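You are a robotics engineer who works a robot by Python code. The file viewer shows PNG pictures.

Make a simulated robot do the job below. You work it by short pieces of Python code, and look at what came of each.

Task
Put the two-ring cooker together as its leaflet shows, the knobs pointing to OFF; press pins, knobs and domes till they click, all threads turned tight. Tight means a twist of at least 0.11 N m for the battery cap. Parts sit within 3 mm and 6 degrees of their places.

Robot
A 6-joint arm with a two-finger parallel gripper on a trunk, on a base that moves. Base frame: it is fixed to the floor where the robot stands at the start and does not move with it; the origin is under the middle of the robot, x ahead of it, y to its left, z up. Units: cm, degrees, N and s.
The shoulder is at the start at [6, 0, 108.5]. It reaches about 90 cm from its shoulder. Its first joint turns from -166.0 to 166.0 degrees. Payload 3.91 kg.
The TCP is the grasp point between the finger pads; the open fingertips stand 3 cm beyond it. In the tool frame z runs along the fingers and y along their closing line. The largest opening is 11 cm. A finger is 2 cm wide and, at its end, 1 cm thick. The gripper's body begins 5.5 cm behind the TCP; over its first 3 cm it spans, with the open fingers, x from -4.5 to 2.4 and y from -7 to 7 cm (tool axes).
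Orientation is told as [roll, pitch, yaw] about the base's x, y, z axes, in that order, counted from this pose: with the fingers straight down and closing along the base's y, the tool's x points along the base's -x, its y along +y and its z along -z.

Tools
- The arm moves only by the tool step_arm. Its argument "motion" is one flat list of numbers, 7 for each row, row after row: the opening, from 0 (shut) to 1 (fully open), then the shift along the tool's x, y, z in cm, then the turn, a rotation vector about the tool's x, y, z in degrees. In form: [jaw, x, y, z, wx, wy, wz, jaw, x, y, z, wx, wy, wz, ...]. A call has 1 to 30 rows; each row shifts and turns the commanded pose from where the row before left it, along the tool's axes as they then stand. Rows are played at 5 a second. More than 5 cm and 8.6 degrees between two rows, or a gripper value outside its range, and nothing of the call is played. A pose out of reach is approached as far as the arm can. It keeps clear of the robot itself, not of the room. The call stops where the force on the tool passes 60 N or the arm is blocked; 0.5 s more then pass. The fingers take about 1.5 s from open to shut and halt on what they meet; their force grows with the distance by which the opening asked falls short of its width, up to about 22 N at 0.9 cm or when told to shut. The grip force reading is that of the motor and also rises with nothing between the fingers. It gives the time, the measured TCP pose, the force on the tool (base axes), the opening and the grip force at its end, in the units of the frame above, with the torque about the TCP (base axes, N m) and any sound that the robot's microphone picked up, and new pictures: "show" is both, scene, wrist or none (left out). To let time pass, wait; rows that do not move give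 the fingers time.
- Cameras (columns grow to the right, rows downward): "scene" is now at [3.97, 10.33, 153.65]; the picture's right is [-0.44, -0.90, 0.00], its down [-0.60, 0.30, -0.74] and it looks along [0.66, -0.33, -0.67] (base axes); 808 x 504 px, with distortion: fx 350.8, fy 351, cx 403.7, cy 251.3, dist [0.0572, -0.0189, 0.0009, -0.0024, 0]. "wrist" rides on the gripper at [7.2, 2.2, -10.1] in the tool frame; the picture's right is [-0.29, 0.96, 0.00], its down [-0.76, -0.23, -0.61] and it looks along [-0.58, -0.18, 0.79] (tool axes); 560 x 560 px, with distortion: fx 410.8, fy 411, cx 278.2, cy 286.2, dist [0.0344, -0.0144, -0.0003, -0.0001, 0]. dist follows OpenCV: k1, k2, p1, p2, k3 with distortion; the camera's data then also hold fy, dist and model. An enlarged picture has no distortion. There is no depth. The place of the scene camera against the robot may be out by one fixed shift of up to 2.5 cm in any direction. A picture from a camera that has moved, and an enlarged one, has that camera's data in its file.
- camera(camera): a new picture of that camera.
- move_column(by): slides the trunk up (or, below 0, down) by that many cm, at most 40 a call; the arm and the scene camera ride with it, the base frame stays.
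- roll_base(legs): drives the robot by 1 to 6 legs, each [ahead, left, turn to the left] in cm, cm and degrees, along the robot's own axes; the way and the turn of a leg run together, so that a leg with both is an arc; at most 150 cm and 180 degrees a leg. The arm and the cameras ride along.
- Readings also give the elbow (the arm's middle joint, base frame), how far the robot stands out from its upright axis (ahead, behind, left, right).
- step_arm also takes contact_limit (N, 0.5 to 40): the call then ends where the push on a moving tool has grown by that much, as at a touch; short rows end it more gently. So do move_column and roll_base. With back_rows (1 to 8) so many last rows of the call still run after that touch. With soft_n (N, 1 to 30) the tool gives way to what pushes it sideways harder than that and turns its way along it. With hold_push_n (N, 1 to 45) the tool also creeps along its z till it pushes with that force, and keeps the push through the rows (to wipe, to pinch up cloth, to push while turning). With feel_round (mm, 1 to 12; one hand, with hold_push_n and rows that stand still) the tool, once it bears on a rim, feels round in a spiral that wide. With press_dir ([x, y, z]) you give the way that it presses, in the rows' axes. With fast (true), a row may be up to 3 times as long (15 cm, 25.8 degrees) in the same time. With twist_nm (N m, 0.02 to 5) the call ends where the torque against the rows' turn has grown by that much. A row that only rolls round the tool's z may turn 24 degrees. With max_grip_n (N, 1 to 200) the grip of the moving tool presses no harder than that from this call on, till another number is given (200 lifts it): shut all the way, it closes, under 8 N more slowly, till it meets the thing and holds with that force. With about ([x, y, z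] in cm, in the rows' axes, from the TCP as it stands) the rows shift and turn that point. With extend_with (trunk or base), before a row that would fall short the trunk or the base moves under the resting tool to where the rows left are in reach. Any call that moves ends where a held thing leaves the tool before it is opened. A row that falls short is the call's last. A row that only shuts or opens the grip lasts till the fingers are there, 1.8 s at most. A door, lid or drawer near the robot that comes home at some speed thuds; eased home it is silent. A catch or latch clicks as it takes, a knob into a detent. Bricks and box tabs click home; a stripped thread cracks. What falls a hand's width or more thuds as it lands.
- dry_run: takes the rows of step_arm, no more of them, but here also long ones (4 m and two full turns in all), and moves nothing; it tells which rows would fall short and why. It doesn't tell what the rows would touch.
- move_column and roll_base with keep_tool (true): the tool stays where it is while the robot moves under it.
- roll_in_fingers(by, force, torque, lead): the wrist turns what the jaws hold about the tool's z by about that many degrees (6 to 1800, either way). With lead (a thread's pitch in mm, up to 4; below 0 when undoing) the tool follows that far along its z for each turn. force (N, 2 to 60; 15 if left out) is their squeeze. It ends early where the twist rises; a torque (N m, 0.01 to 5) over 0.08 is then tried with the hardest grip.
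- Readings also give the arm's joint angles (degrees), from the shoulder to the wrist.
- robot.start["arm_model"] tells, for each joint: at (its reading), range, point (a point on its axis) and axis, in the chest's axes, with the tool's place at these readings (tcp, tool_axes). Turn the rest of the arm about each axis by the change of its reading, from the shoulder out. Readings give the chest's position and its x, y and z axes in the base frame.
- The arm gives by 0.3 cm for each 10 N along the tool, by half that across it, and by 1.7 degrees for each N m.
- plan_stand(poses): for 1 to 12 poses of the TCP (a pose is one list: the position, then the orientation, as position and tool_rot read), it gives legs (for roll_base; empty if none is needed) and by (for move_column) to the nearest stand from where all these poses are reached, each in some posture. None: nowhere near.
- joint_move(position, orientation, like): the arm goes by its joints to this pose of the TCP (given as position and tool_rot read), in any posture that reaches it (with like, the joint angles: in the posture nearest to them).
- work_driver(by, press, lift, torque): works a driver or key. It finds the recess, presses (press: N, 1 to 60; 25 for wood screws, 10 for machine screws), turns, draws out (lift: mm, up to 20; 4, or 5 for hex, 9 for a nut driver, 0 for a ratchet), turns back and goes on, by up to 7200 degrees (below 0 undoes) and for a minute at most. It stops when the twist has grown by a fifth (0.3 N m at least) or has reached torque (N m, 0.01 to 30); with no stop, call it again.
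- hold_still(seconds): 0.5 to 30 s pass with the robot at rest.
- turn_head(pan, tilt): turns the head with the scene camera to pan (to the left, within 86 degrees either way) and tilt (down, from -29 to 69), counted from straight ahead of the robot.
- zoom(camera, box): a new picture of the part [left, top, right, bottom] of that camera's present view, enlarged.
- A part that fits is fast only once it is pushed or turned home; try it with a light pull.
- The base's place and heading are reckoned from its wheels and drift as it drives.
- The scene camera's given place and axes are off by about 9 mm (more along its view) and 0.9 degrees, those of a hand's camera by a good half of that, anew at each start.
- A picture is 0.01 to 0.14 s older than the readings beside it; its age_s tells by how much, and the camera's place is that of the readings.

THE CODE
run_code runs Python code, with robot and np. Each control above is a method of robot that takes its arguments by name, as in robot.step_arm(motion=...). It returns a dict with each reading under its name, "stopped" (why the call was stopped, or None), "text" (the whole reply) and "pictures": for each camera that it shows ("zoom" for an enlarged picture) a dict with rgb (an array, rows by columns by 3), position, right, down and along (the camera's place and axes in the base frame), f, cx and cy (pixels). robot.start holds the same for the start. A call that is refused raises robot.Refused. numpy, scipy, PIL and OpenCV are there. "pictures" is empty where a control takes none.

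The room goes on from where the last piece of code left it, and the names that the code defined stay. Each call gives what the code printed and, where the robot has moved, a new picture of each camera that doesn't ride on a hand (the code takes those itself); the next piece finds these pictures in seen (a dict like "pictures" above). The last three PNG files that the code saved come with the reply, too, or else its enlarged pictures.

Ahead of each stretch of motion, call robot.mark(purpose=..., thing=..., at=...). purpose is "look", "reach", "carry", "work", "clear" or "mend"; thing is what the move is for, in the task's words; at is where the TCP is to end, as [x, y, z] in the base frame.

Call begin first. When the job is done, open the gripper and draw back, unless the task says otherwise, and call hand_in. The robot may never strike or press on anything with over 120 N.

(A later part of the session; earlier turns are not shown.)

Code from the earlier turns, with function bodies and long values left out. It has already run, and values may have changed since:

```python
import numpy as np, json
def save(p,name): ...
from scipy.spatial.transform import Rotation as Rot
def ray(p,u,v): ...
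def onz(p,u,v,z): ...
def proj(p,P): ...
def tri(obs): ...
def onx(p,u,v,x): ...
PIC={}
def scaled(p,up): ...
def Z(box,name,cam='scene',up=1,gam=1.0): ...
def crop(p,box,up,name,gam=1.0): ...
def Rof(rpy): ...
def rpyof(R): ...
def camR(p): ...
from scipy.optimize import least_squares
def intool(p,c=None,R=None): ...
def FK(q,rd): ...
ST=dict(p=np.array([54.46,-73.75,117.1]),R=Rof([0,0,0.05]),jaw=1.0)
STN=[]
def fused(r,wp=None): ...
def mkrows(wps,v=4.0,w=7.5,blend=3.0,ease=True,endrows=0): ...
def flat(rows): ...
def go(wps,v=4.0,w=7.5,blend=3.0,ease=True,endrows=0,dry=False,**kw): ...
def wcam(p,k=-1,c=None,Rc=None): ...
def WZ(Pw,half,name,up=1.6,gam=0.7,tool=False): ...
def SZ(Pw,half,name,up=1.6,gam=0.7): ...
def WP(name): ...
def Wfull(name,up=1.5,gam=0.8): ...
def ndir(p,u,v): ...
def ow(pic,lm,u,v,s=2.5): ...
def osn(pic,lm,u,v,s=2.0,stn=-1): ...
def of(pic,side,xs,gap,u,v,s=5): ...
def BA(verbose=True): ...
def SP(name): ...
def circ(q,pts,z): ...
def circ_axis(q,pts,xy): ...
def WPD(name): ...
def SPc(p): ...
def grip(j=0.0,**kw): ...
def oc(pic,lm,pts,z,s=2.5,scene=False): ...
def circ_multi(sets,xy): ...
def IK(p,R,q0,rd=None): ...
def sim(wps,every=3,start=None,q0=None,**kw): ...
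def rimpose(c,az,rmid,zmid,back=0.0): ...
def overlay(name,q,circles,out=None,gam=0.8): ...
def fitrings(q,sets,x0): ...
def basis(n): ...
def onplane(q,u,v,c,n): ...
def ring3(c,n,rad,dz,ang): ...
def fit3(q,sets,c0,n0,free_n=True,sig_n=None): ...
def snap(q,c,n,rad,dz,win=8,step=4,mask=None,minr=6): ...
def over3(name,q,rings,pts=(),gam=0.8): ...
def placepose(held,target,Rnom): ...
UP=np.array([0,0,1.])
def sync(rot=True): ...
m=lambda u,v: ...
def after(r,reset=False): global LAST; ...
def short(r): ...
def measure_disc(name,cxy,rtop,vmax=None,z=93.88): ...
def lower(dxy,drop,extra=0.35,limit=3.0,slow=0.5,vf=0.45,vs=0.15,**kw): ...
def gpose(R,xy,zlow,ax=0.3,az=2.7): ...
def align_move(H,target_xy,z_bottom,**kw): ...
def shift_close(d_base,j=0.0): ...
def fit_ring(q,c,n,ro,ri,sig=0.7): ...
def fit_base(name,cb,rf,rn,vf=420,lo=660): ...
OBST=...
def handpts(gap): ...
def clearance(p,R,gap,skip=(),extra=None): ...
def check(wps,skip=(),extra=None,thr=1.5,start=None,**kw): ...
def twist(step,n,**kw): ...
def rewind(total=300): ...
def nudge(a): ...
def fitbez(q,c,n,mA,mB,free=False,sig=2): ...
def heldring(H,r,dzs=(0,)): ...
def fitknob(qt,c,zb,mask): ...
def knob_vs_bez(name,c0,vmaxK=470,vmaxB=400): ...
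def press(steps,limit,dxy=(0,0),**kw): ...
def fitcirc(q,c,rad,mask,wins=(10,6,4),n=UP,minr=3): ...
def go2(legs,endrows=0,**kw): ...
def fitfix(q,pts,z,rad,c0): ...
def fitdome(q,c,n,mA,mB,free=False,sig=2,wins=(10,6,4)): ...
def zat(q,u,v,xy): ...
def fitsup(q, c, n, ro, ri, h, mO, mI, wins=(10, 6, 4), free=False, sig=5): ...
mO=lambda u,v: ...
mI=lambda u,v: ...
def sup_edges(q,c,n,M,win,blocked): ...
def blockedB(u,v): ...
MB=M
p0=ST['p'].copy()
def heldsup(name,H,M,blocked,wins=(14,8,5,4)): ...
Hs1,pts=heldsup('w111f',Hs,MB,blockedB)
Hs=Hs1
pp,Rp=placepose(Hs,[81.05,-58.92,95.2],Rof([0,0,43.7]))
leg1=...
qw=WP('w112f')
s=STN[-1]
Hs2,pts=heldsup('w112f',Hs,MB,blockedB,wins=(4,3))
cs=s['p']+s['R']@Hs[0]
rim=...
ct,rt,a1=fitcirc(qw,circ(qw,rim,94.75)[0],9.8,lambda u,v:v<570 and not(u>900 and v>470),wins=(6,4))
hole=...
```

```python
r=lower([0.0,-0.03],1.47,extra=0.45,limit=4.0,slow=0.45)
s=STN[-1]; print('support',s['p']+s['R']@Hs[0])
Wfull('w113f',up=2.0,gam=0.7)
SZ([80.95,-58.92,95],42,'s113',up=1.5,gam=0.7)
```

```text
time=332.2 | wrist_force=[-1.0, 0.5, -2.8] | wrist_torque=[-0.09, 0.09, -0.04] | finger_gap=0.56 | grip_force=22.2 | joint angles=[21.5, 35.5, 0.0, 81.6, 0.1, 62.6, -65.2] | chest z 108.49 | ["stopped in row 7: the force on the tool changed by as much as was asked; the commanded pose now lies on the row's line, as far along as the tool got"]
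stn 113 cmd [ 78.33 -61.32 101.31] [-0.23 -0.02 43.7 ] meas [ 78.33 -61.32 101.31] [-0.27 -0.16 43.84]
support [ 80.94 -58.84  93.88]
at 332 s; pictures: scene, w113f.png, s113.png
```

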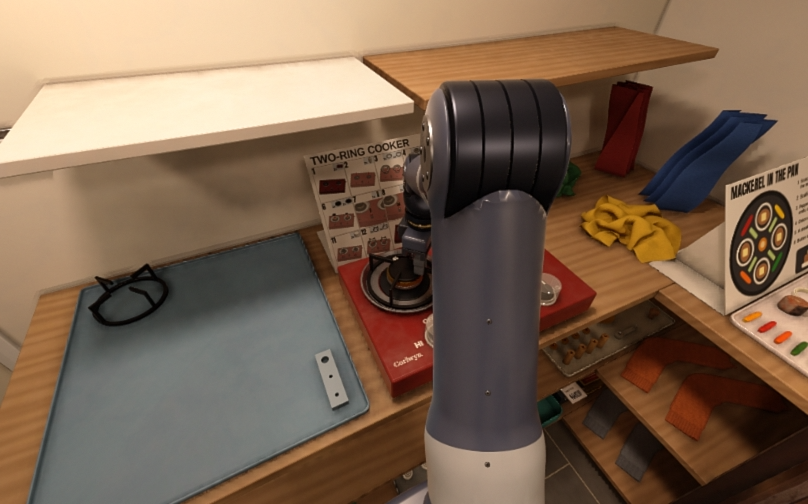

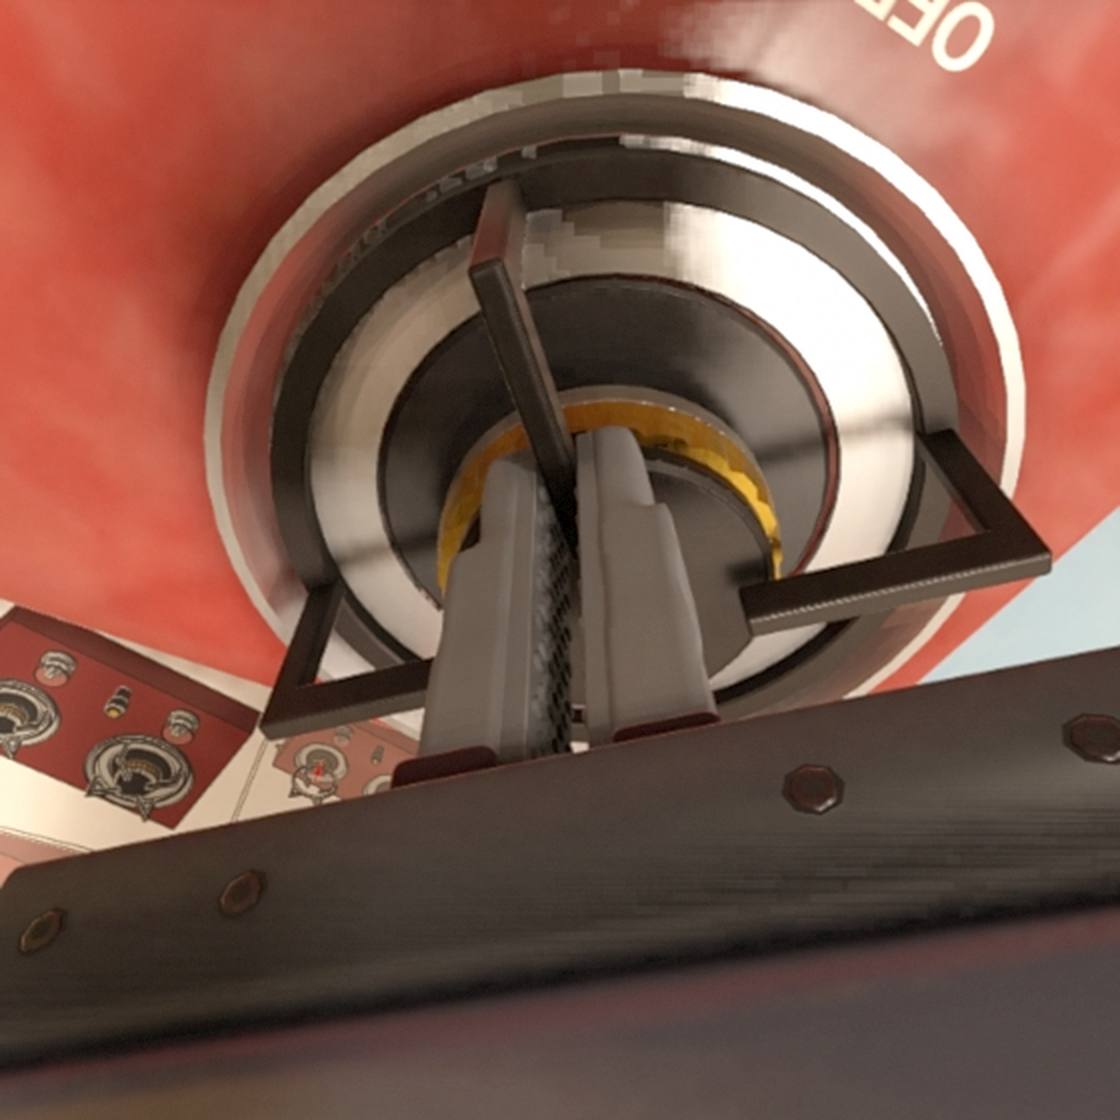

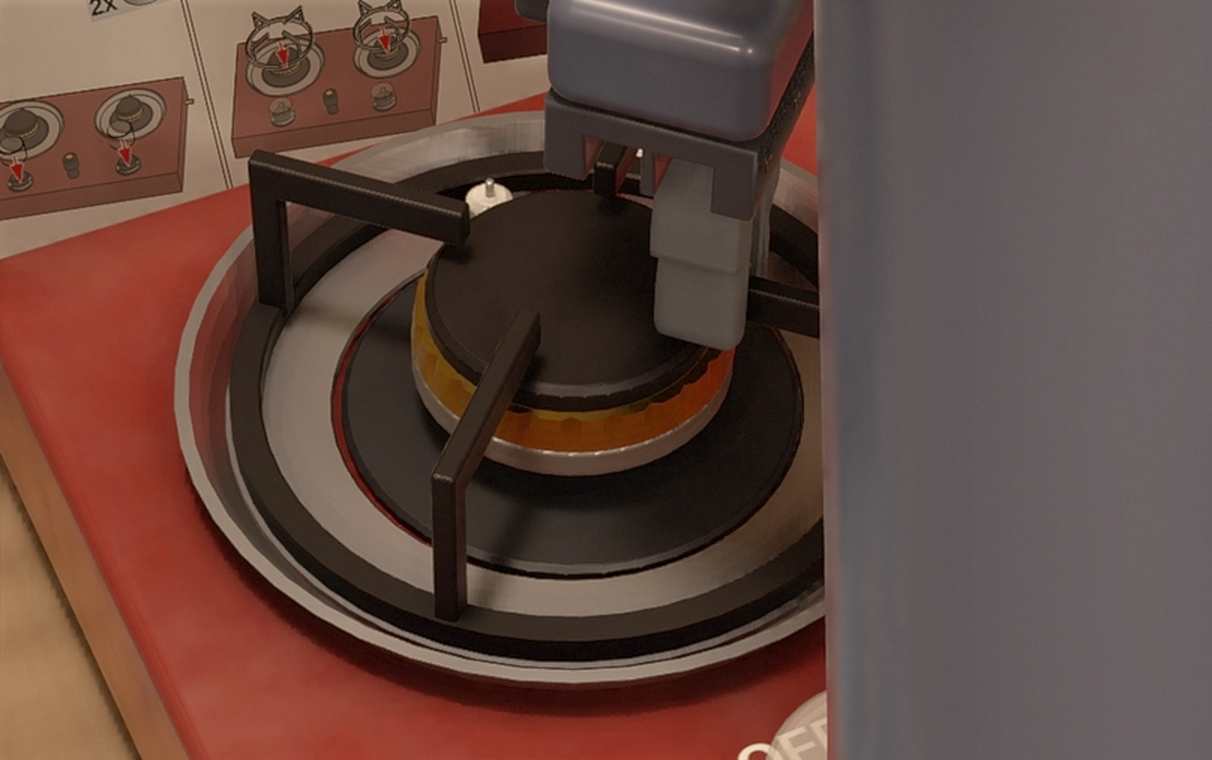

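```python
del OBST['trayL']; OBST['supL']=(80.95,-58.88,8.4,99.35); OBST['trayL']=(80.95,-58.9,9.8,94.75)
cS=np.array([109.44,-2.21]); yawS=44.3; RS=Rof([0,-40,yawS]); eS=-np.array([np.cos(np.radians(yawS)),np.sin(np.radians(yawS))])
def supgrasp(R,c,e,r=2.75,z=91.3): return np.r_[c+r*e,z]-R@np.array([-1,0,3.])
gS=supgrasp(RS,cS,eS); print(gS,np.linalg.norm(gS-20.5*RS[:,2]-[34.15,-44,108.5]),gS+RS@[1,0,3])
p0=ST['p']+[0,0,-0.15]; ST['jaw']=0.17; old=ST['p'].copy(); ST['p']=p0
hS=gS+[0.15,0,0.6]
path=[(p0+[0,0,3.0],None,0.17),([84,-46,102.5],Rof([0,-12,44]),0.19),([96,-22,98],Rof([0,-33,44.3]),0.22),(hS+[-1.8,-1.8,3.2],RS,0.22),(hS+[-0.2,-0.2,0.9],RS,0.22),(hS,RS,0.22)]
check(path,skip=('supS',),thr=3,v=4.5,w=7.8,blend=2.5); sim(path,v=4.5,w=7.8,blend=2.5,every=2); ST['jaw']=0; ST['p']=old
```

```text
[105.54  -6.01  92.96] 68.32234811058092 [106.38  -5.2   90.01]
('finger', 'supL') -0.46 at 0 / 47 [ 78.33 -61.32 101.89]
('finger', 'burL') 1.04 at 0 / 47 [ 78.33 -61.32 101.89]
0 [ 78.36 -61.25 103.24] [ 22.  34.  80.  -0.  65. -65.] wrist [ 78.29 -61.19 123.74] err 0.00
2 [ 80.88 -54.43 103.41] [ 15.  33.  82.   5.  62. -61.] wrist [ 79.46 -55.73 123.82] err 0.00
4 [ 83.91 -46.37 102.51] [  7.  34.  82.  11.  57. -56.] wrist [ 80.92 -49.27 122.58] err 0.00
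6 [ 87.65 -38.7  101.13] [ -1.  39.  79.  16.  50. -53.] wrist [ 83.01 -43.2  120.58] err 0.00
8 [ 91.47 -31.06  99.7 ] [ -7.  44.  74.  22.  43. -50.] wrist [ 85.24 -37.12 118.27] err 0.00
10 [ 95.29 -23.43  98.27] [-14.  51.  66.  26.  38. -48.] wrist [ 87.57 -30.96 115.71] err 0.00
12 [ 99.41 -15.87  97.46] [-19.  59.  53.  25.  37. -41.] wrist [ 90.78 -24.29 114.04] err 0.00
14 [103.61  -8.39  96.7 ] [-24.  71.  32.  20.  41. -32.] wrist [ 94.23 -17.54 112.46] err 0.00
16 [105.69  -6.01  93.56] [-25.  81.  17.  18.  45. -28.] wrist [ 96.26 -15.22 109.26] err 0.00
rows 17 max step 11.38236098669946
at 332 s; pictures: none, as the robot has not moved
```

```python
dd=ST['R'].T@np.array([0,0,-0.15])
r=robot.step_arm(motion=flat([[0,*dd,0,0,0],[0,0,0,0,0,0,0],[0,0,0,0,0,0,0]])); ST['p']=ST['p']+[0,0,-0.15]; short(r)
if r['wrist_force'][2]>-2.0:
    robot.mark(purpose='clear',thing='large pan support',at=list(map(float,p0+[0,0,3.5])))
    grip(0.17)
    path[0]=(p0+[0,0,3.6],None,0.17); path[1]=([84,-46,103],Rof([0,-12,44]),0.19)
    robot.mark(purpose='reach',thing='small pan support',at=list(map(float,gS)))
    r=go(path,v=4.5,w=7.8,blend=2.0,endrows=1)
    SZ([80.95,-58.92,95.5],42,'s114',up=1.7,gam=0.7)
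    Wfull('w114f',up=2.0,gam=0.55)
```

```text
time=332.9 | wrist_force=[0.8, -1.7, 1.6] | wrist_torque=[-0.05, 0.11, 0.0] | finger_gap=0.56 | grip_force=22.0 | joint angles=[21.5, 35.6, 0.0, 81.6, 0.1, 62.5, -65.3] | chest z 108.5 | ['mean force: [0.37, -0.48, 0.74]']
time=334.0 | wrist_force=[0.7, 0.3, -0.3] | wrist_torque=[-0.03, -0.01, 0.03] | finger_gap=1.89 | grip_force=0.1 | joint angles=[21.5, 35.6, 0.0, 81.5, 0.1, 62.6, -65.2] | chest z 108.5 | ['mean force: [-0.05, -0.04, -1.02]']
time=338.5 | wrist_force=[0.3, 0.3, -0.2] | wrist_torque=[0.0, -0.02, 0.0] | finger_gap=2.39 | grip_force=0.1 | joint angles=[-24.8, 81.1, 0.0, 16.7, 17.5, 45.3, -27.8] | chest z 108.37 | []
stn 114 cmd [105.69  -6.01  93.56] [  0.  -40.   44.3] meas [105.56  -5.91  93.57] [ -0.04 -39.68  44.44]
at 339 s; pictures: scene, s114.png, w114f.png
```

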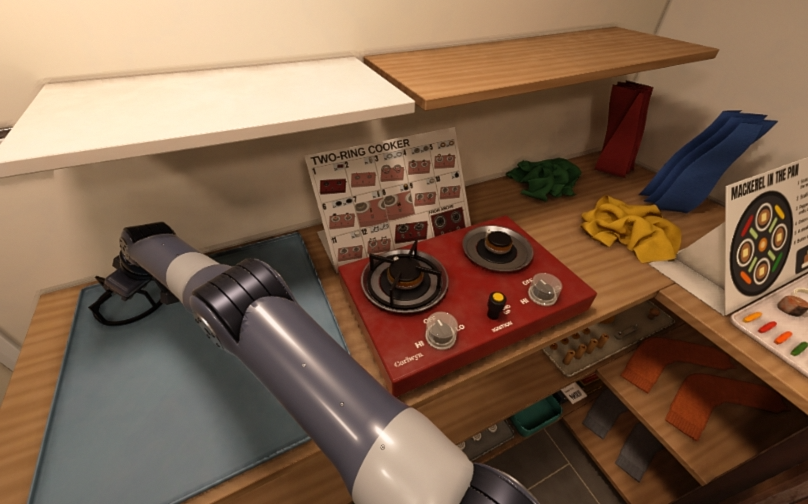

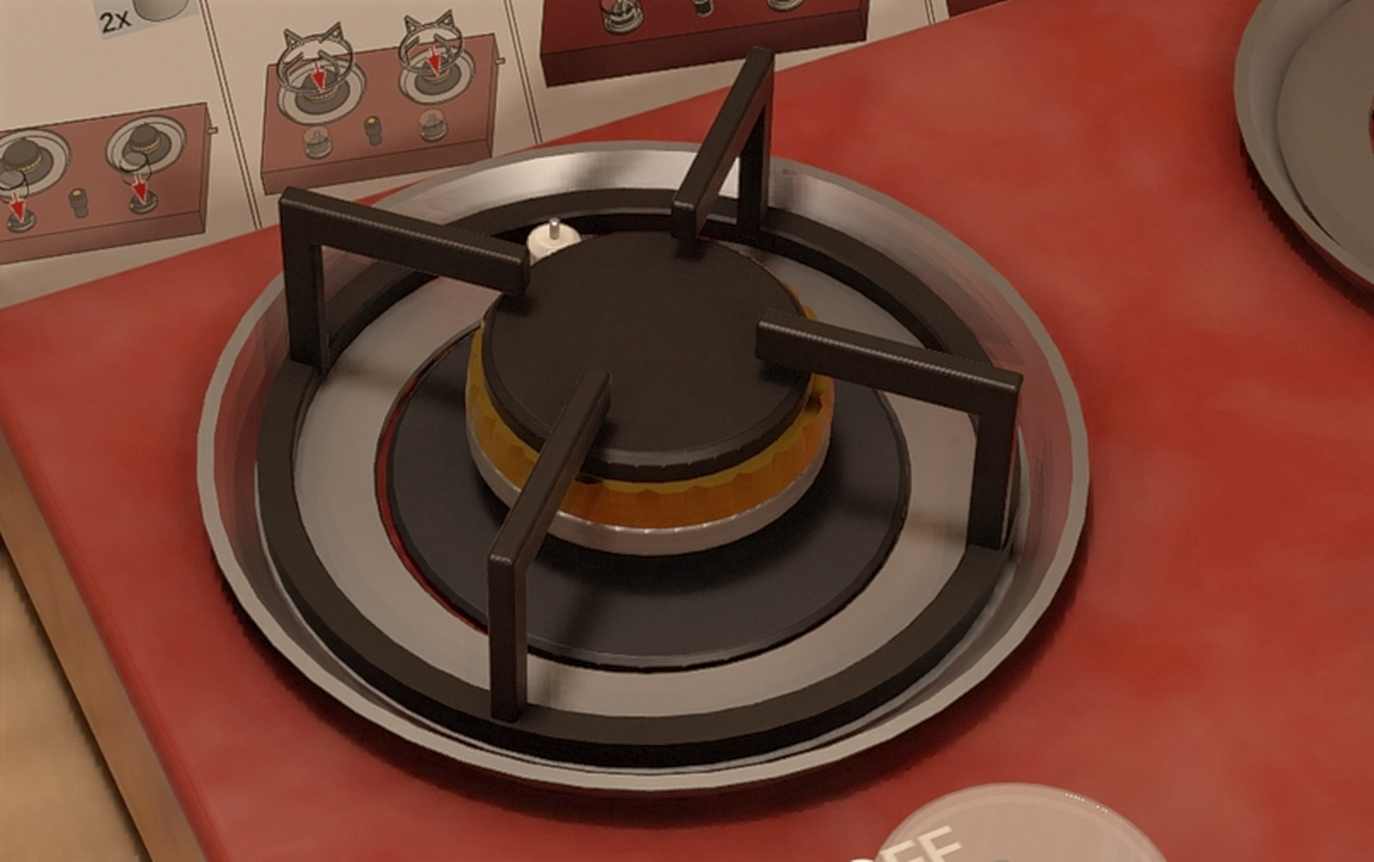

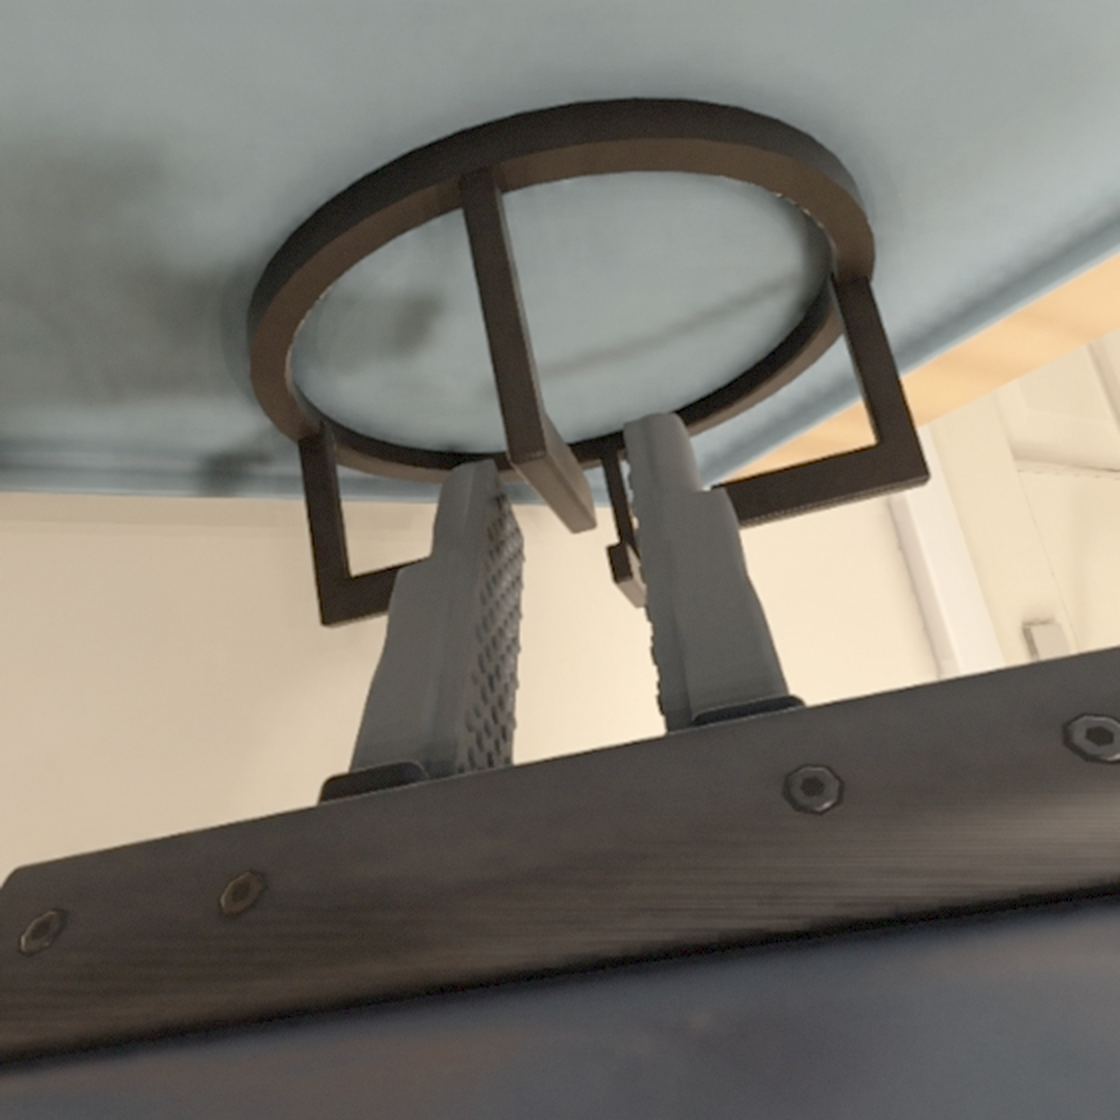

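```python
q=SP('s114'); Pp=np.array([onz(q,u,v,99.3) for u,v in [(762,48),(287,191),(501,560),(1017,377)]]); print('big: centre',Pp.mean(0),np.degrees(np.arctan2(*(Pp[0]-Pp[2])[1::-1])),np.degrees(np.arctan2(*(Pp[1]-Pp[3])[1::-1])))
print(' cap',circ(q,[(482,340),(530,265),(650,231),(760,262),(812,340),(760,425),(650,463),(530,425)],97.75))
q=WP('w114f'); s=STN[-1]
def blockedS(u,v):
    if 450<u<520 and v<215: return True
    if u>820 and 265<v<350: return True
    if 290<u<350 and v>405: return True
    if 435<u<700 and v>400: return True
    return False
c=np.array([109.44,-2.21,86.4]); M=[7.2,6.42,0.7]
for win in (12,8,5,4):
    E=sup_edges(q,c,UP,M,win,blockedS)
    def f(x):
        out=[]
        for (pts,_,_),(rad,dz) in zip(E,((x[2],0),(x[2],x[4]),(x[3],0),(x[3],x[4]))):
            out+=[np.linalg.norm(onz(q,u,v,86.4+dz)[:2]-x[:2])-rad for u,v in pts]
        return out
    s_=least_squares(f,[*c[:2],*M],loss='soft_l1',f_scale=0.03); c=np.r_[s_.x[:2],86.4]; M=list(s_.x[2:]); print(c,np.round(M,3),[len(e[0]) for e in E],np.sqrt(np.mean(s_.fun**2)).round(3))
print(fit3(q,E,c,UP)); MS=M; cSm=c
over3('w114f',q,[(c,UP,M[0],0),(c,UP,M[0],M[2]),(c,UP,M[1],M[2]),(c,UP,M[1],0)],sum([e[0] for e in E],[]),gam=0.55)
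for zt in (91.8,91.9,92.0):
    Pp=np.array([onz(q,u,v,zt) for u,v in [(528,460),(585,530),(928,480),(324,624)]]); print(zt,Pp[:,:2].round(2).tolist(),np.linalg.norm(Pp[:,:2]-c[:2],axis=1).round(2),(Pp[2]+Pp[3])/2,np.degrees(np.arctan2(*(Pp[1]-Pp[0])[1::-1])),np.degrees(np.arctan2(*(Pp[2]-Pp[3])[1::-1])))
    print('   tool y',[(s['R'].T@(p_-s['p']))[1].round(2) for p_ in Pp[:2]],(s['R'].T@(c-s['p']))[1].round(2))
```

```text
big: centre [ 81.02 -58.91  99.3 ] -45.975624797878396 43.81243226182547
 cap (array([ 80.78, -58.92,  97.75]), np.float64(3.5112046595781985), np.float64(0.10064393266271798))
[109.31  -2.28  86.4 ] [7.17 6.44 0.76] [60, 45, 55, 62] 0.052
[109.31  -2.28  86.4 ] [7.17 6.44 0.76] [60, 48, 53, 62] 0.029
[109.31  -2.28  86.4 ] [7.17 6.43 0.76] [60, 49, 56, 61] 0.022
[109.31  -2.28  86.4 ] [7.17 6.43 0.76] [60, 49, 55, 62] 0.021
(array([109.32,  -2.28,  86.39]), array([ 0., -0.,  1.]), np.float64(0.05951218397449587), np.float64(0.017625030145960462))
91.8 [[104.82, -6.86], [107.98, -3.7], [104.81, 3.47], [114.8, -7.15]] [6.41 1.95 7.3  7.34] [109.8   -1.84  91.8 ] 44.980273860960274 133.2537804535004
   tool y [np.float64(-0.16), np.float64(-0.11)] -0.02
91.9 [[104.61, -6.99], [107.7, -3.91], [104.6, 3.11], [114.38, -7.28]] [6.65 2.29 7.15 7.13] [109.49  -2.09  91.9 ] 44.98027386096044 133.2537804535004
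   tool y [np.float64(-0.11), np.float64(-0.07)] -0.02
92.0 [[104.41, -7.13], [107.43, -4.11], [104.39, 2.75], [113.96, -7.42]] [6.9  2.63 7.03 6.93] [109.18  -2.33  92.  ] 44.980273860960274 133.2537804535004
   tool y [np.float64(-0.06), np.float64(-0.02)] -0.02
at 339 s; pictures: w114f.png
```

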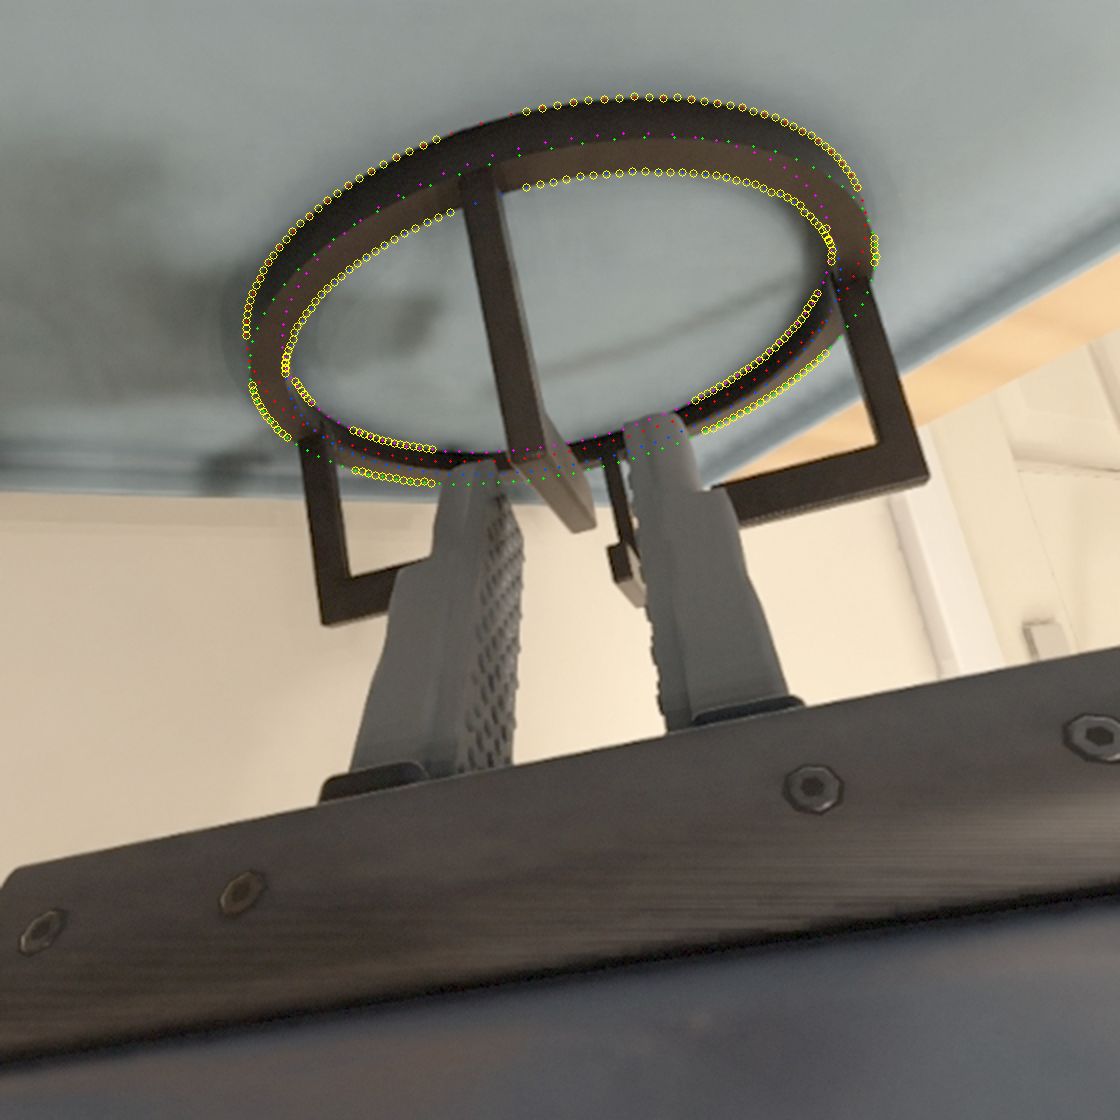

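```python
gm=supgrasp(s['R'],cSm[:2],eS,r=2.72,z=91.33); d=gm-s['p']; print(d); dd=ST['R'].T@d
r=robot.step_arm(motion=flat([[0.19,*(dd*0.7),0,0,0],[0.12,*(dd*0.3),0,0,0],[0,0,0,0,0,0,0]]))
ST['p']=ST['p']+d; ST['jaw']=0; short(r); after(r); s=STN[-1]
HS=(s['R'].T@(cSm-s['p']),s['R'].T@UP); print(HS)
if 0.3<r['finger_gap']<0.8:
    robot.mark(purpose='carry',thing='small pan support',at=[76.7,-80.5,100.4])
    p0=ST['p'].copy(); r=go([(p0+[-0.3,-0.3,3],None,0)],v=1.6,endrows=2)
    Wfull('w116f',up=2.0,gam=0.55)
    def blockedS2(u,v):
        if 440<u<530 and v<235: return True
        if u>820 and 270<v<380: return True
        if 280<u<350 and v>415: return True
        if 470<u<660 and v>400: return True
        return False
    HS1,pts=heldsup('w116f',HS,MS,blockedS2)
    over3('w116f',intool(PIC['w116f']),[(*HS1,MS[0],0),(*HS1,MS[0],MS[2]),(*HS1,MS[1],MS[2]),(*HS1,MS[1],0)],pts,gam=0.55)
```

```text
[-0.12 -0.15 -0.57]
time=339.6 | wrist_force=[1.5, -0.3, 0.8] | wrist_torque=[-0.01, -0.04, 0.0] | finger_gap=0.57 | grip_force=22.1 | joint angles=[-24.7, 80.6, 0.0, 19.0, 18.5, 43.4, -28.9] | chest z 108.38 | []
stn 115 cmd [105.57  -6.16  92.99] [  0.  -40.   44.3] meas [105.39  -6.08  92.89] [  0.18 -40.05  44.27]
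(array([ 0.  , -0.04,  8.48]), array([-0.64,  0.  , -0.77]))
time=340.9 | wrist_force=[0.2, 0.2, -3.5] | wrist_torque=[-0.12, 0.13, -0.01] | finger_gap=0.57 | grip_force=21.8 | joint angles=[-24.5, 77.2, 0.0, 20.7, 17.9, 45.5, -28.1] | chest z 108.37 | ['mean force: [0.16, -0.39, -3.18]']
stn 116 cmd [105.27  -6.46  95.99] [  0.  -40.   44.3] meas [105.17  -6.36  96.02] [  0.18 -39.57  44.34]
held [0.06 0.01 8.55] [-0.64 -0.   -0.77] 0.019 [59, 52, 59, 61] world [109.01  -2.56  89.39] [0.01 0.   1.  ] tilt 0.53
at 341 s; pictures: scene, w116f.png
```

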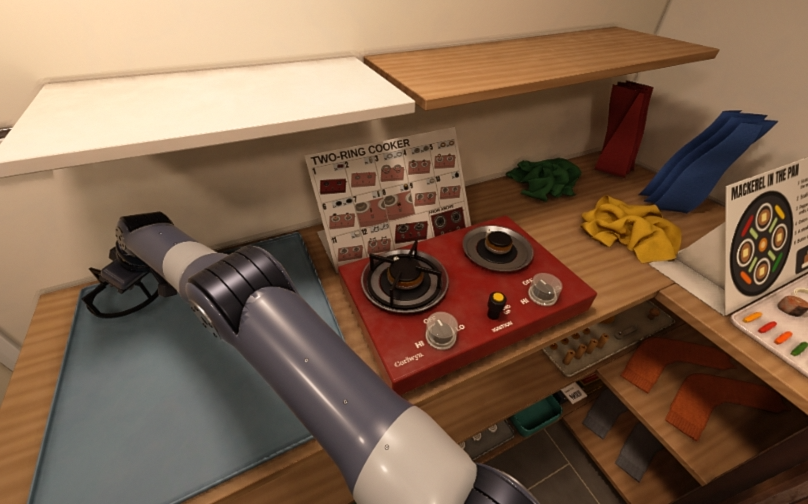

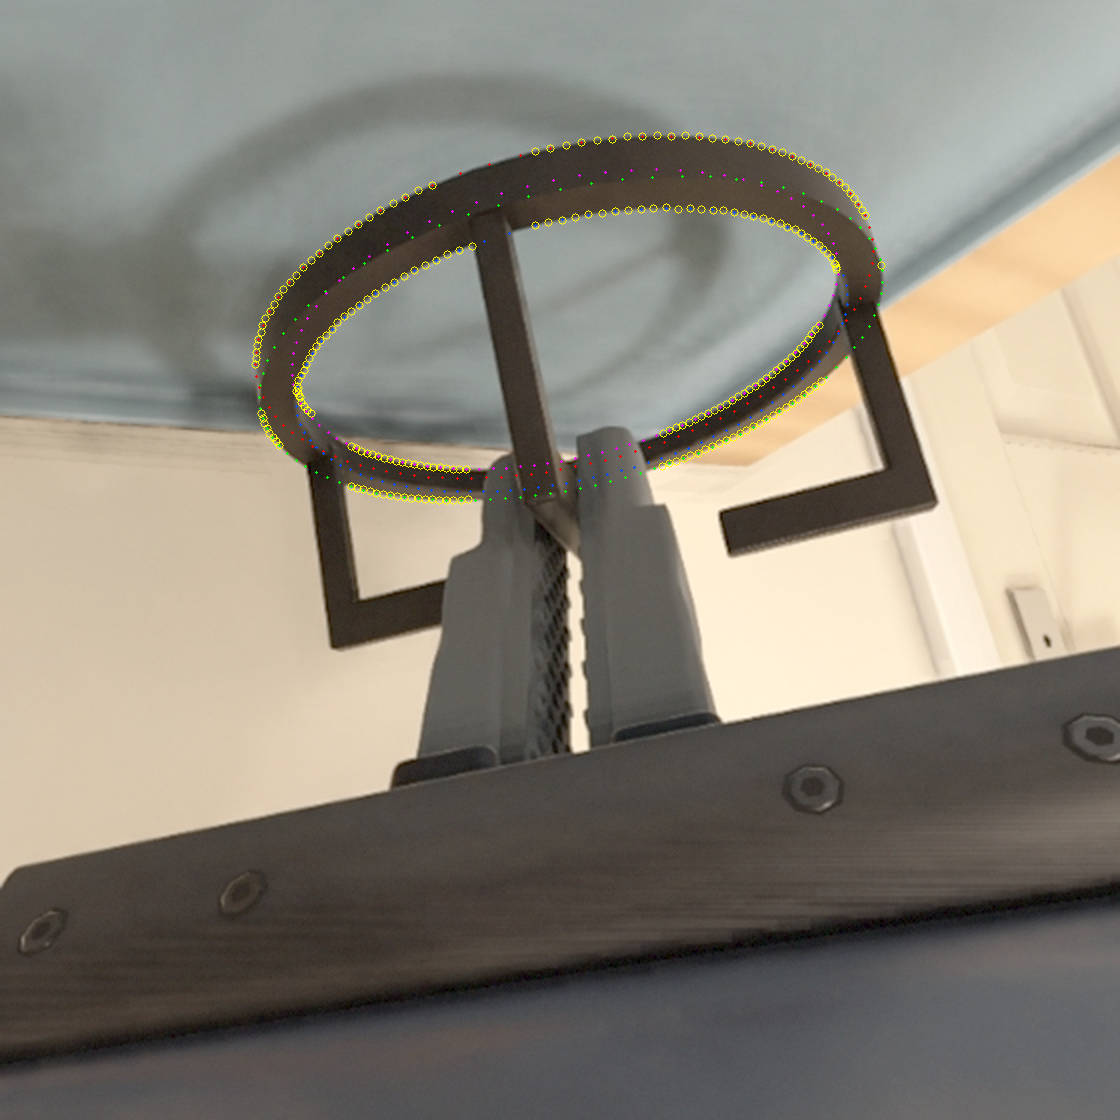

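```python
HS=HS1; p0=ST['p'].copy()
pp,Rp=placepose(HS,[80.52,-84.38,95.15],Rof([0,-40,-46.1])); print(pp,rpyof(Rp))
def Ry(y): return Rot.from_euler('z',y+46.1,degrees=True).as_matrix()@Rp
leg1=[(p0+[-2,-3,3],Ry(42),0),([97,-21,103.5],Ry(28),0),([87,-42,107.9],Ry(0),0),([80,-64,108],Ry(-30),0),(pp+[0.4,3,5.0],Rp,0),(pp+[0,0,4.0],Rp,0)]
check(leg1+[(pp,Rp,0)],skip=('supS','trayR'),gap=0.56,extra=heldring(HS,7.2),thr=3.5,v=3.8,w=6,blend=3); sim(leg1,v=3.8,w=6,blend=3,every=2)
```

```text
[ 76.73 -80.45 101.74] [ -0.02 -40.08 -46.09]
('held', 'supL') 1.42 at 57 / 70 [ 78.54 -70.83 107.36]
('finger', 'burR') 1.43 at 69 / 70 [ 76.73 -80.45 101.74]
('held', 'cooker') 1.55 at 69 / 70 [ 76.73 -80.45 101.74]
('held', 'burR') 2.35 at 62 / 70 [ 77.25 -76.96 106.74]
('held', 'pinR') 2.47 at 67 / 70 [ 76.73 -80.45 103.12]
('held', 'bluerimB') 2.74 at 0 / 70 [105.    -6.86  96.39]
('held', 'burL') 3.3 at 54 / 70 [ 79.33 -67.15 107.7 ]
('held', 'table') 3.39 at 0 / 70 [105.    -6.86  96.39]
0 [104.45  -7.69  97.21] [-24.  73.  28.  18.  43. -29.] wrist [ 94.87 -16.74 112.91] err 0.00
2 [101.24 -13.2  100.45] [-22.  59.  49.  18.  34. -27.] wrist [ 90.76 -21.23 116.14] err 0.00
4 [ 97.78 -19.57 102.92] [-19.  49.  65.  15.  28. -22.] wrist [ 86.32 -26.12 118.61] err 0.00
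6 [ 94.49 -26.26 104.6 ] [-15.  40.  77.  10.  23. -14.] wrist [ 82.17 -30.99 120.29] err 0.00
8 [ 91.26 -33.06 106.03] [-10.  32.  87.   3.  21.  -4.] wrist [ 78.34 -35.78 121.71] err 0.00
10 [ 88.03 -39.85 107.45] [-5. 26. 94. -3. 20.  4.] wrist [ 74.84 -40.51 123.13] err 0.00
12 [ 85.41 -46.99 107.92] [ 3. 22. 99. -8. 20. 11.] wrist [ 72.31 -45.42 123.61] err 0.00
14 [ 83.09 -54.29 107.96] [ 11.  20. 101. -12.  19.  16.] wrist [ 70.45 -50.48 123.64] err 0.00
16 [ 80.77 -61.59 107.99] [ 19.  20. 101. -15.  20.  20.] wrist [ 68.98 -55.65 123.67] err 0.00
18 [ 78.93 -69.   107.53] [ 27.  22.  99. -17.  20.  23.] wrist [ 68.26 -61.24 123.22] err 0.00
20 [ 77.35 -76.45 106.82] [ 35.  27.  94. -19.  21.  26.] wrist [ 68.   -67.13 122.51] err 0.00
22 [ 76.73 -80.45 105.74] [ 39.  30.  91. -13.  20.  18.] wrist [ 67.58 -70.94 121.42] err 0.00
rows 23 max step 10.48978257702474
at 341 s; pictures: none, as the robot has not moved
```

```python
qj=np.array([39,30,0,91,-13,20,18.])
for dz in (4,3,2,1,0,-0.7,-1.4):
    qj,e=IK(pp+[0,0,dz],Rp,qj); print(dz,qj.round(1),round(float(e),4))
rows_,_=mkrows(leg1+[(pp+[0,0,-1.4],Rp,0)],v=4.5,w=7.5,blend=3); print(len(rows_)); print(robot.dry_run(motion=flat(rows_))['text'][:600])
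```

```text
4 [ 39.3  30.2   0.   90.9 -13.2  19.5  17.9] 0.0
3 [ 39.3  31.1   0.   91.5 -14.3  18.   19. ] 0.0
2 [ 39.3  32.1   0.   92.1 -15.6  16.5  20.4] 0.0
1 [ 39.3  33.2   0.   92.6 -17.1  15.   22. ] 0.0
0 [ 39.3  34.2   0.   93.  -19.   13.6  23.9] 0.0
-0.7 [ 39.3  35.    0.   93.3 -20.5  12.6  25.5] 0.0
-1.4 [ 39.3  35.8   0.   93.6 -22.3  11.6  27.3] 0.0
21
every row is in reach
at 341 s; pictures: scene
```

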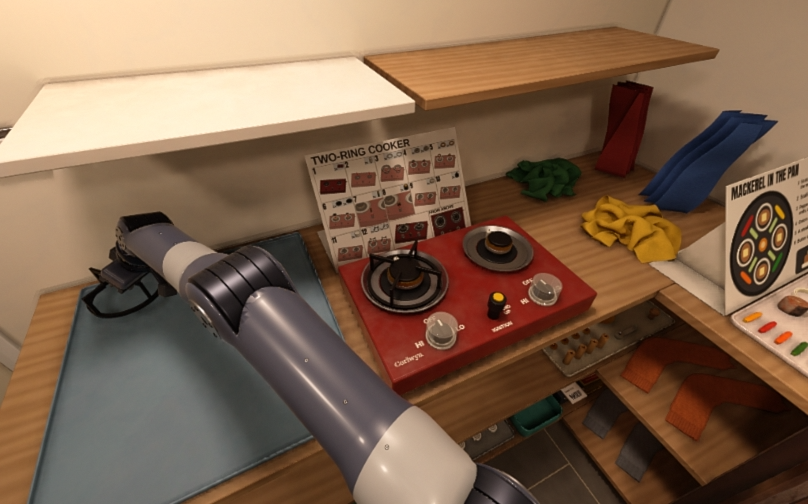

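```python
leg1=[(p0+[-2,-3,3],Ry(42),0),([97,-21,103.7],Ry(28),0),([87,-42,108.2],Ry(0),0),([80,-64,108.3],Ry(-30),0),(pp+[0.4,3,5.4],Rp,0),(pp+[0,0,4.0],Rp,0)]
r=go2([(leg1,dict(v=3.8,w=6,blend=3.0)),([(pp,Rp,0)],dict(v=1.4))],endrows=1); del OBST['supS']
Wfull('w117f',up=2.0,gam=0.7)
SZ([80.5,-84.36,95],30,'s117',up=1.5,gam=0.7)
```

```text
time=347.9 | wrist_force=[-0.5, -0.8, -3.9] | wrist_torque=[0.14, 0.09, -0.04] | finger_gap=0.57 | grip_force=21.5 | joint angles=[39.0, 34.4, 0.0, 92.9, -19.1, 13.7, 24.0] | chest z 108.42 | []
stn 117 cmd [ 76.73 -80.45 101.74] [ -0.02 -40.08 -46.09] meas [ 76.83 -80.41 101.72] [  0.06 -39.86 -45.88]
at 348 s; pictures: scene, w117f.png, s117.png
```

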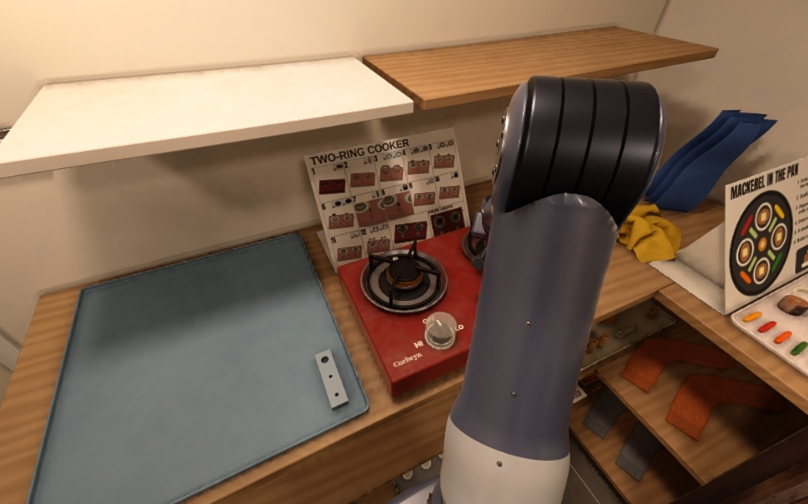

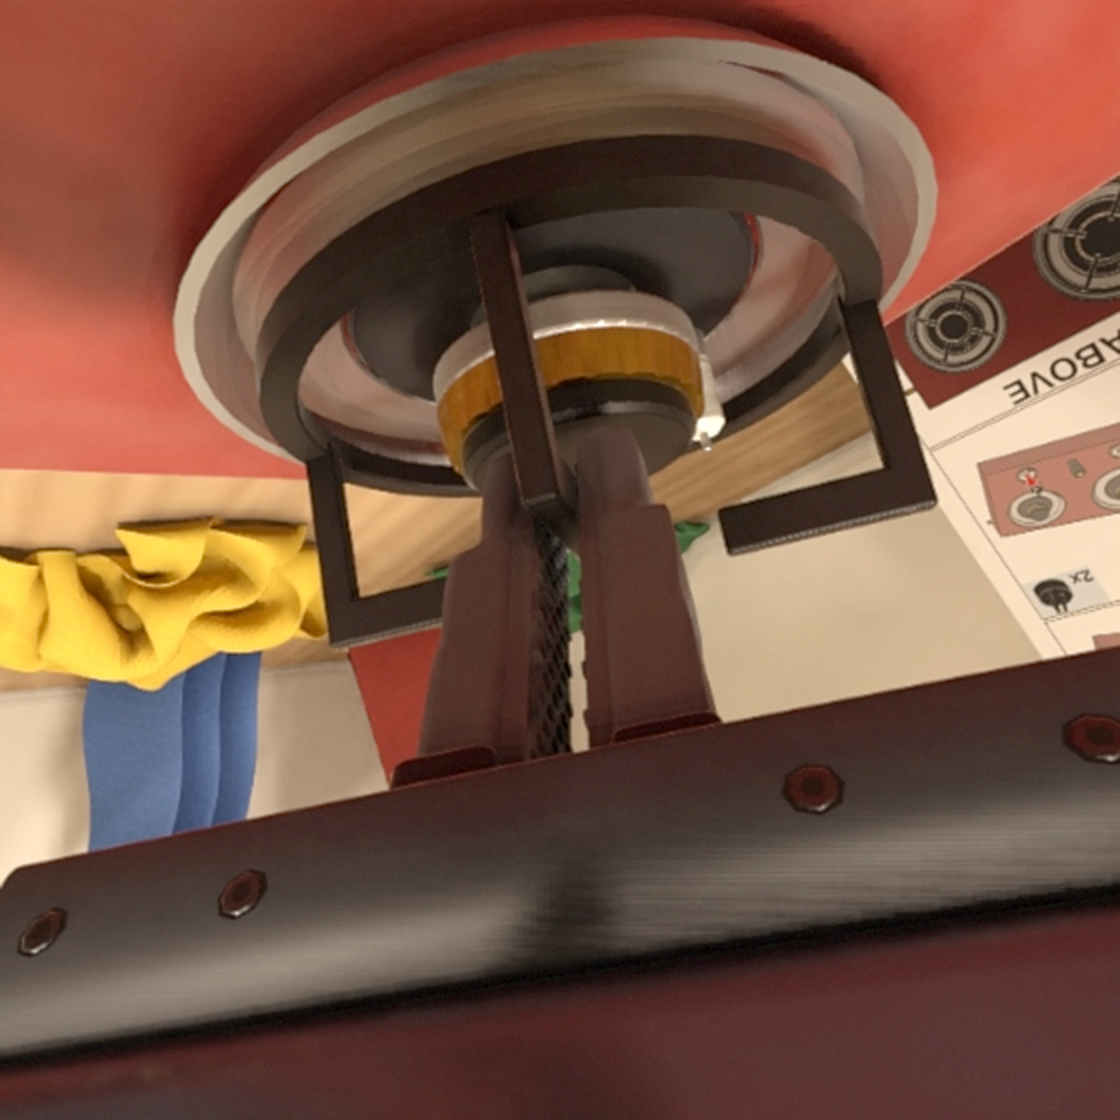

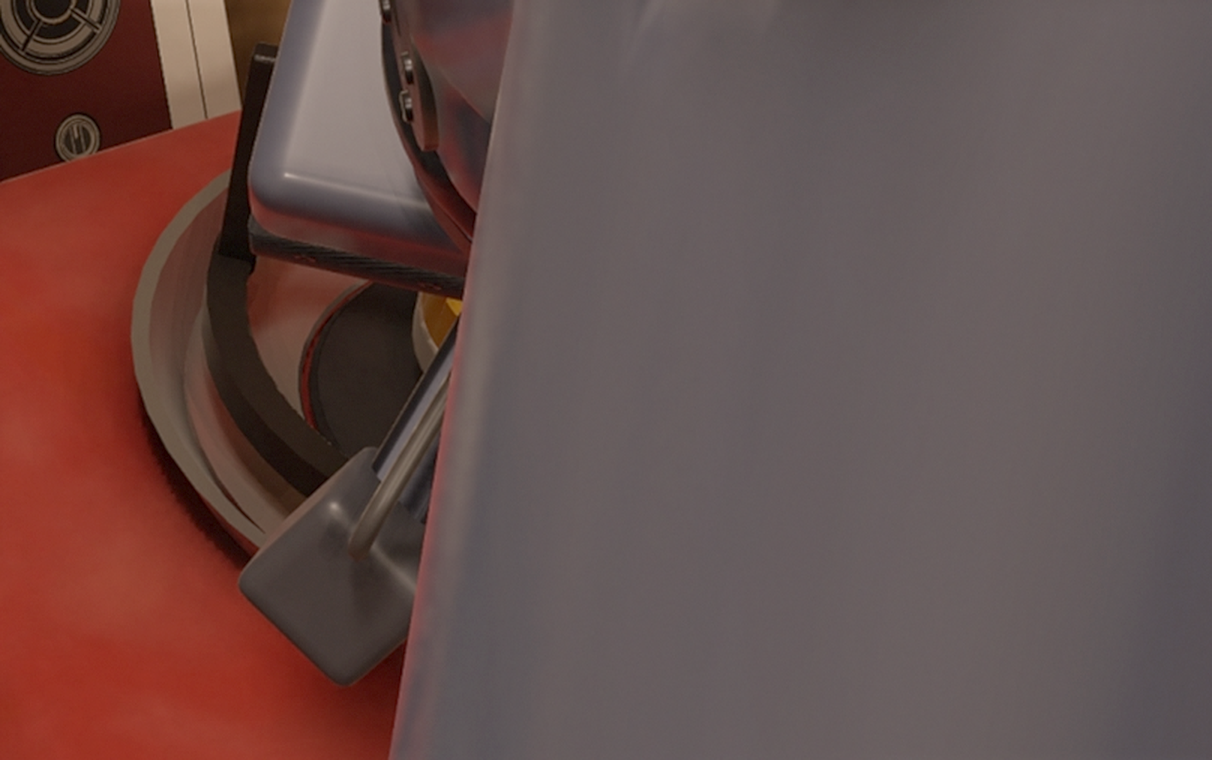

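```python
qw=WP('w117f'); s=STN[-1]
HS2,pts=heldsup('w117f',HS,MS,blockedS2,wins=(4,3))
cs=s['p']+s['R']@HS[0]; print('support (as at lift)',cs,s['R']@HS[1])
rim=[(650,36),(540,50),(420,88),(310,140),(230,205),(182,280),(174,335),(200,400),(260,447),(780,44),(870,82),(920,135),(937,195),(922,262),(890,310)]
for z in (94.65,94.75,94.85): print('rim',circ(qw,rim,z))
c=circ(qw,rim,94.75)[0]; n=UP
for win in (7,4,3):
    a=snap(qw,c,n,8.586,0,win=win,step=2,mask=lambda u,v:(u<270 and v<450) or v<305 and not(270<u<850 and v>200))
    c,n,e1,e2=fit3(qw,[(a,8.586,0)],c,n,free_n=True,sig_n=1.0)
print('rim fit',c,n,e1,e2,len(a)); print(fit3(qw,[(a,8.586,0)],c,UP,free_n=False))
f=lambda x:[np.linalg.norm(onz(qw,u,v,x[3])[:2]-x[:2])-x[2] for u,v in a]
print('free r',[least_squares(lambda x:f([*x,z]),[*c[:2],8.6],loss='soft_l1',f_scale=0.02).x.round(3) for z in (94.7,94.75,94.8)])
over3('w117f',qw,[(c,n,8.586,0),(cs,s['R']@HS[1],MS[0],0),(cs,s['R']@HS[1],MS[1],MS[2])],a,gam=0.7)
print([k for k in PIC if 'tray' in k.lower() or k.startswith('s')])
```

```text
held [0.12 0.02 8.55] [-0.65 -0.   -0.76] 0.025 [57, 49, 47, 52] world [ 80.61 -84.26  95.08] [ 0.01 -0.01  1.  ] tilt 0.63
support (as at lift) [ 80.63 -84.3   95.11] [ 0. -0.  1.]
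rim (array([ 80.74, -84.49,  94.65]), np.float64(8.731267192506305), np.float64(0.0672286848271142))
rim (array([ 80.63, -84.35,  94.75]), np.float64(8.644102824645685), np.float64(0.06655753988475688))
rim (array([ 80.52, -84.2 ,  94.85]), np.float64(8.556938456784854), np.float64(0.06588639494270865))
rim fit [ 80.54 -84.3   94.76] [ 0. -0.  1.] 0.02290737811392063 0.007012935728053333 101
(array([ 80.55, -84.31,  94.76]), array([-0., -0.,  1.]), np.float64(0.030984336250494238), np.float64(0.01001538353713477))
free r [array([ 80.62, -84.4 ,   8.64]), array([ 80.57, -84.33,   8.6 ]), array([ 80.51, -84.25,   8.55])]
['s0blk', 's1_front', 's1_bur', 's1_blk', 's1_far', 's1_mid', 's1_mid2', 's1_left', 's2_hand', 's2_spR', 's4', 's4w', 's5', 's9_big', 's9_small', 's9_supb', 's9_rim', 's9_rim2', 's15', 's18', 's24', 's27', 's35', 's41', 's47', 's48', 's56', 's80', 'sk1', 'sk2', 's86', 's94', 'sd1', 'sd2', 's99', 's104', 'ssB', 'ssS', 's109', 's112', 's113', 's114', 's117']
at 348 s; pictures: w117f.png
```

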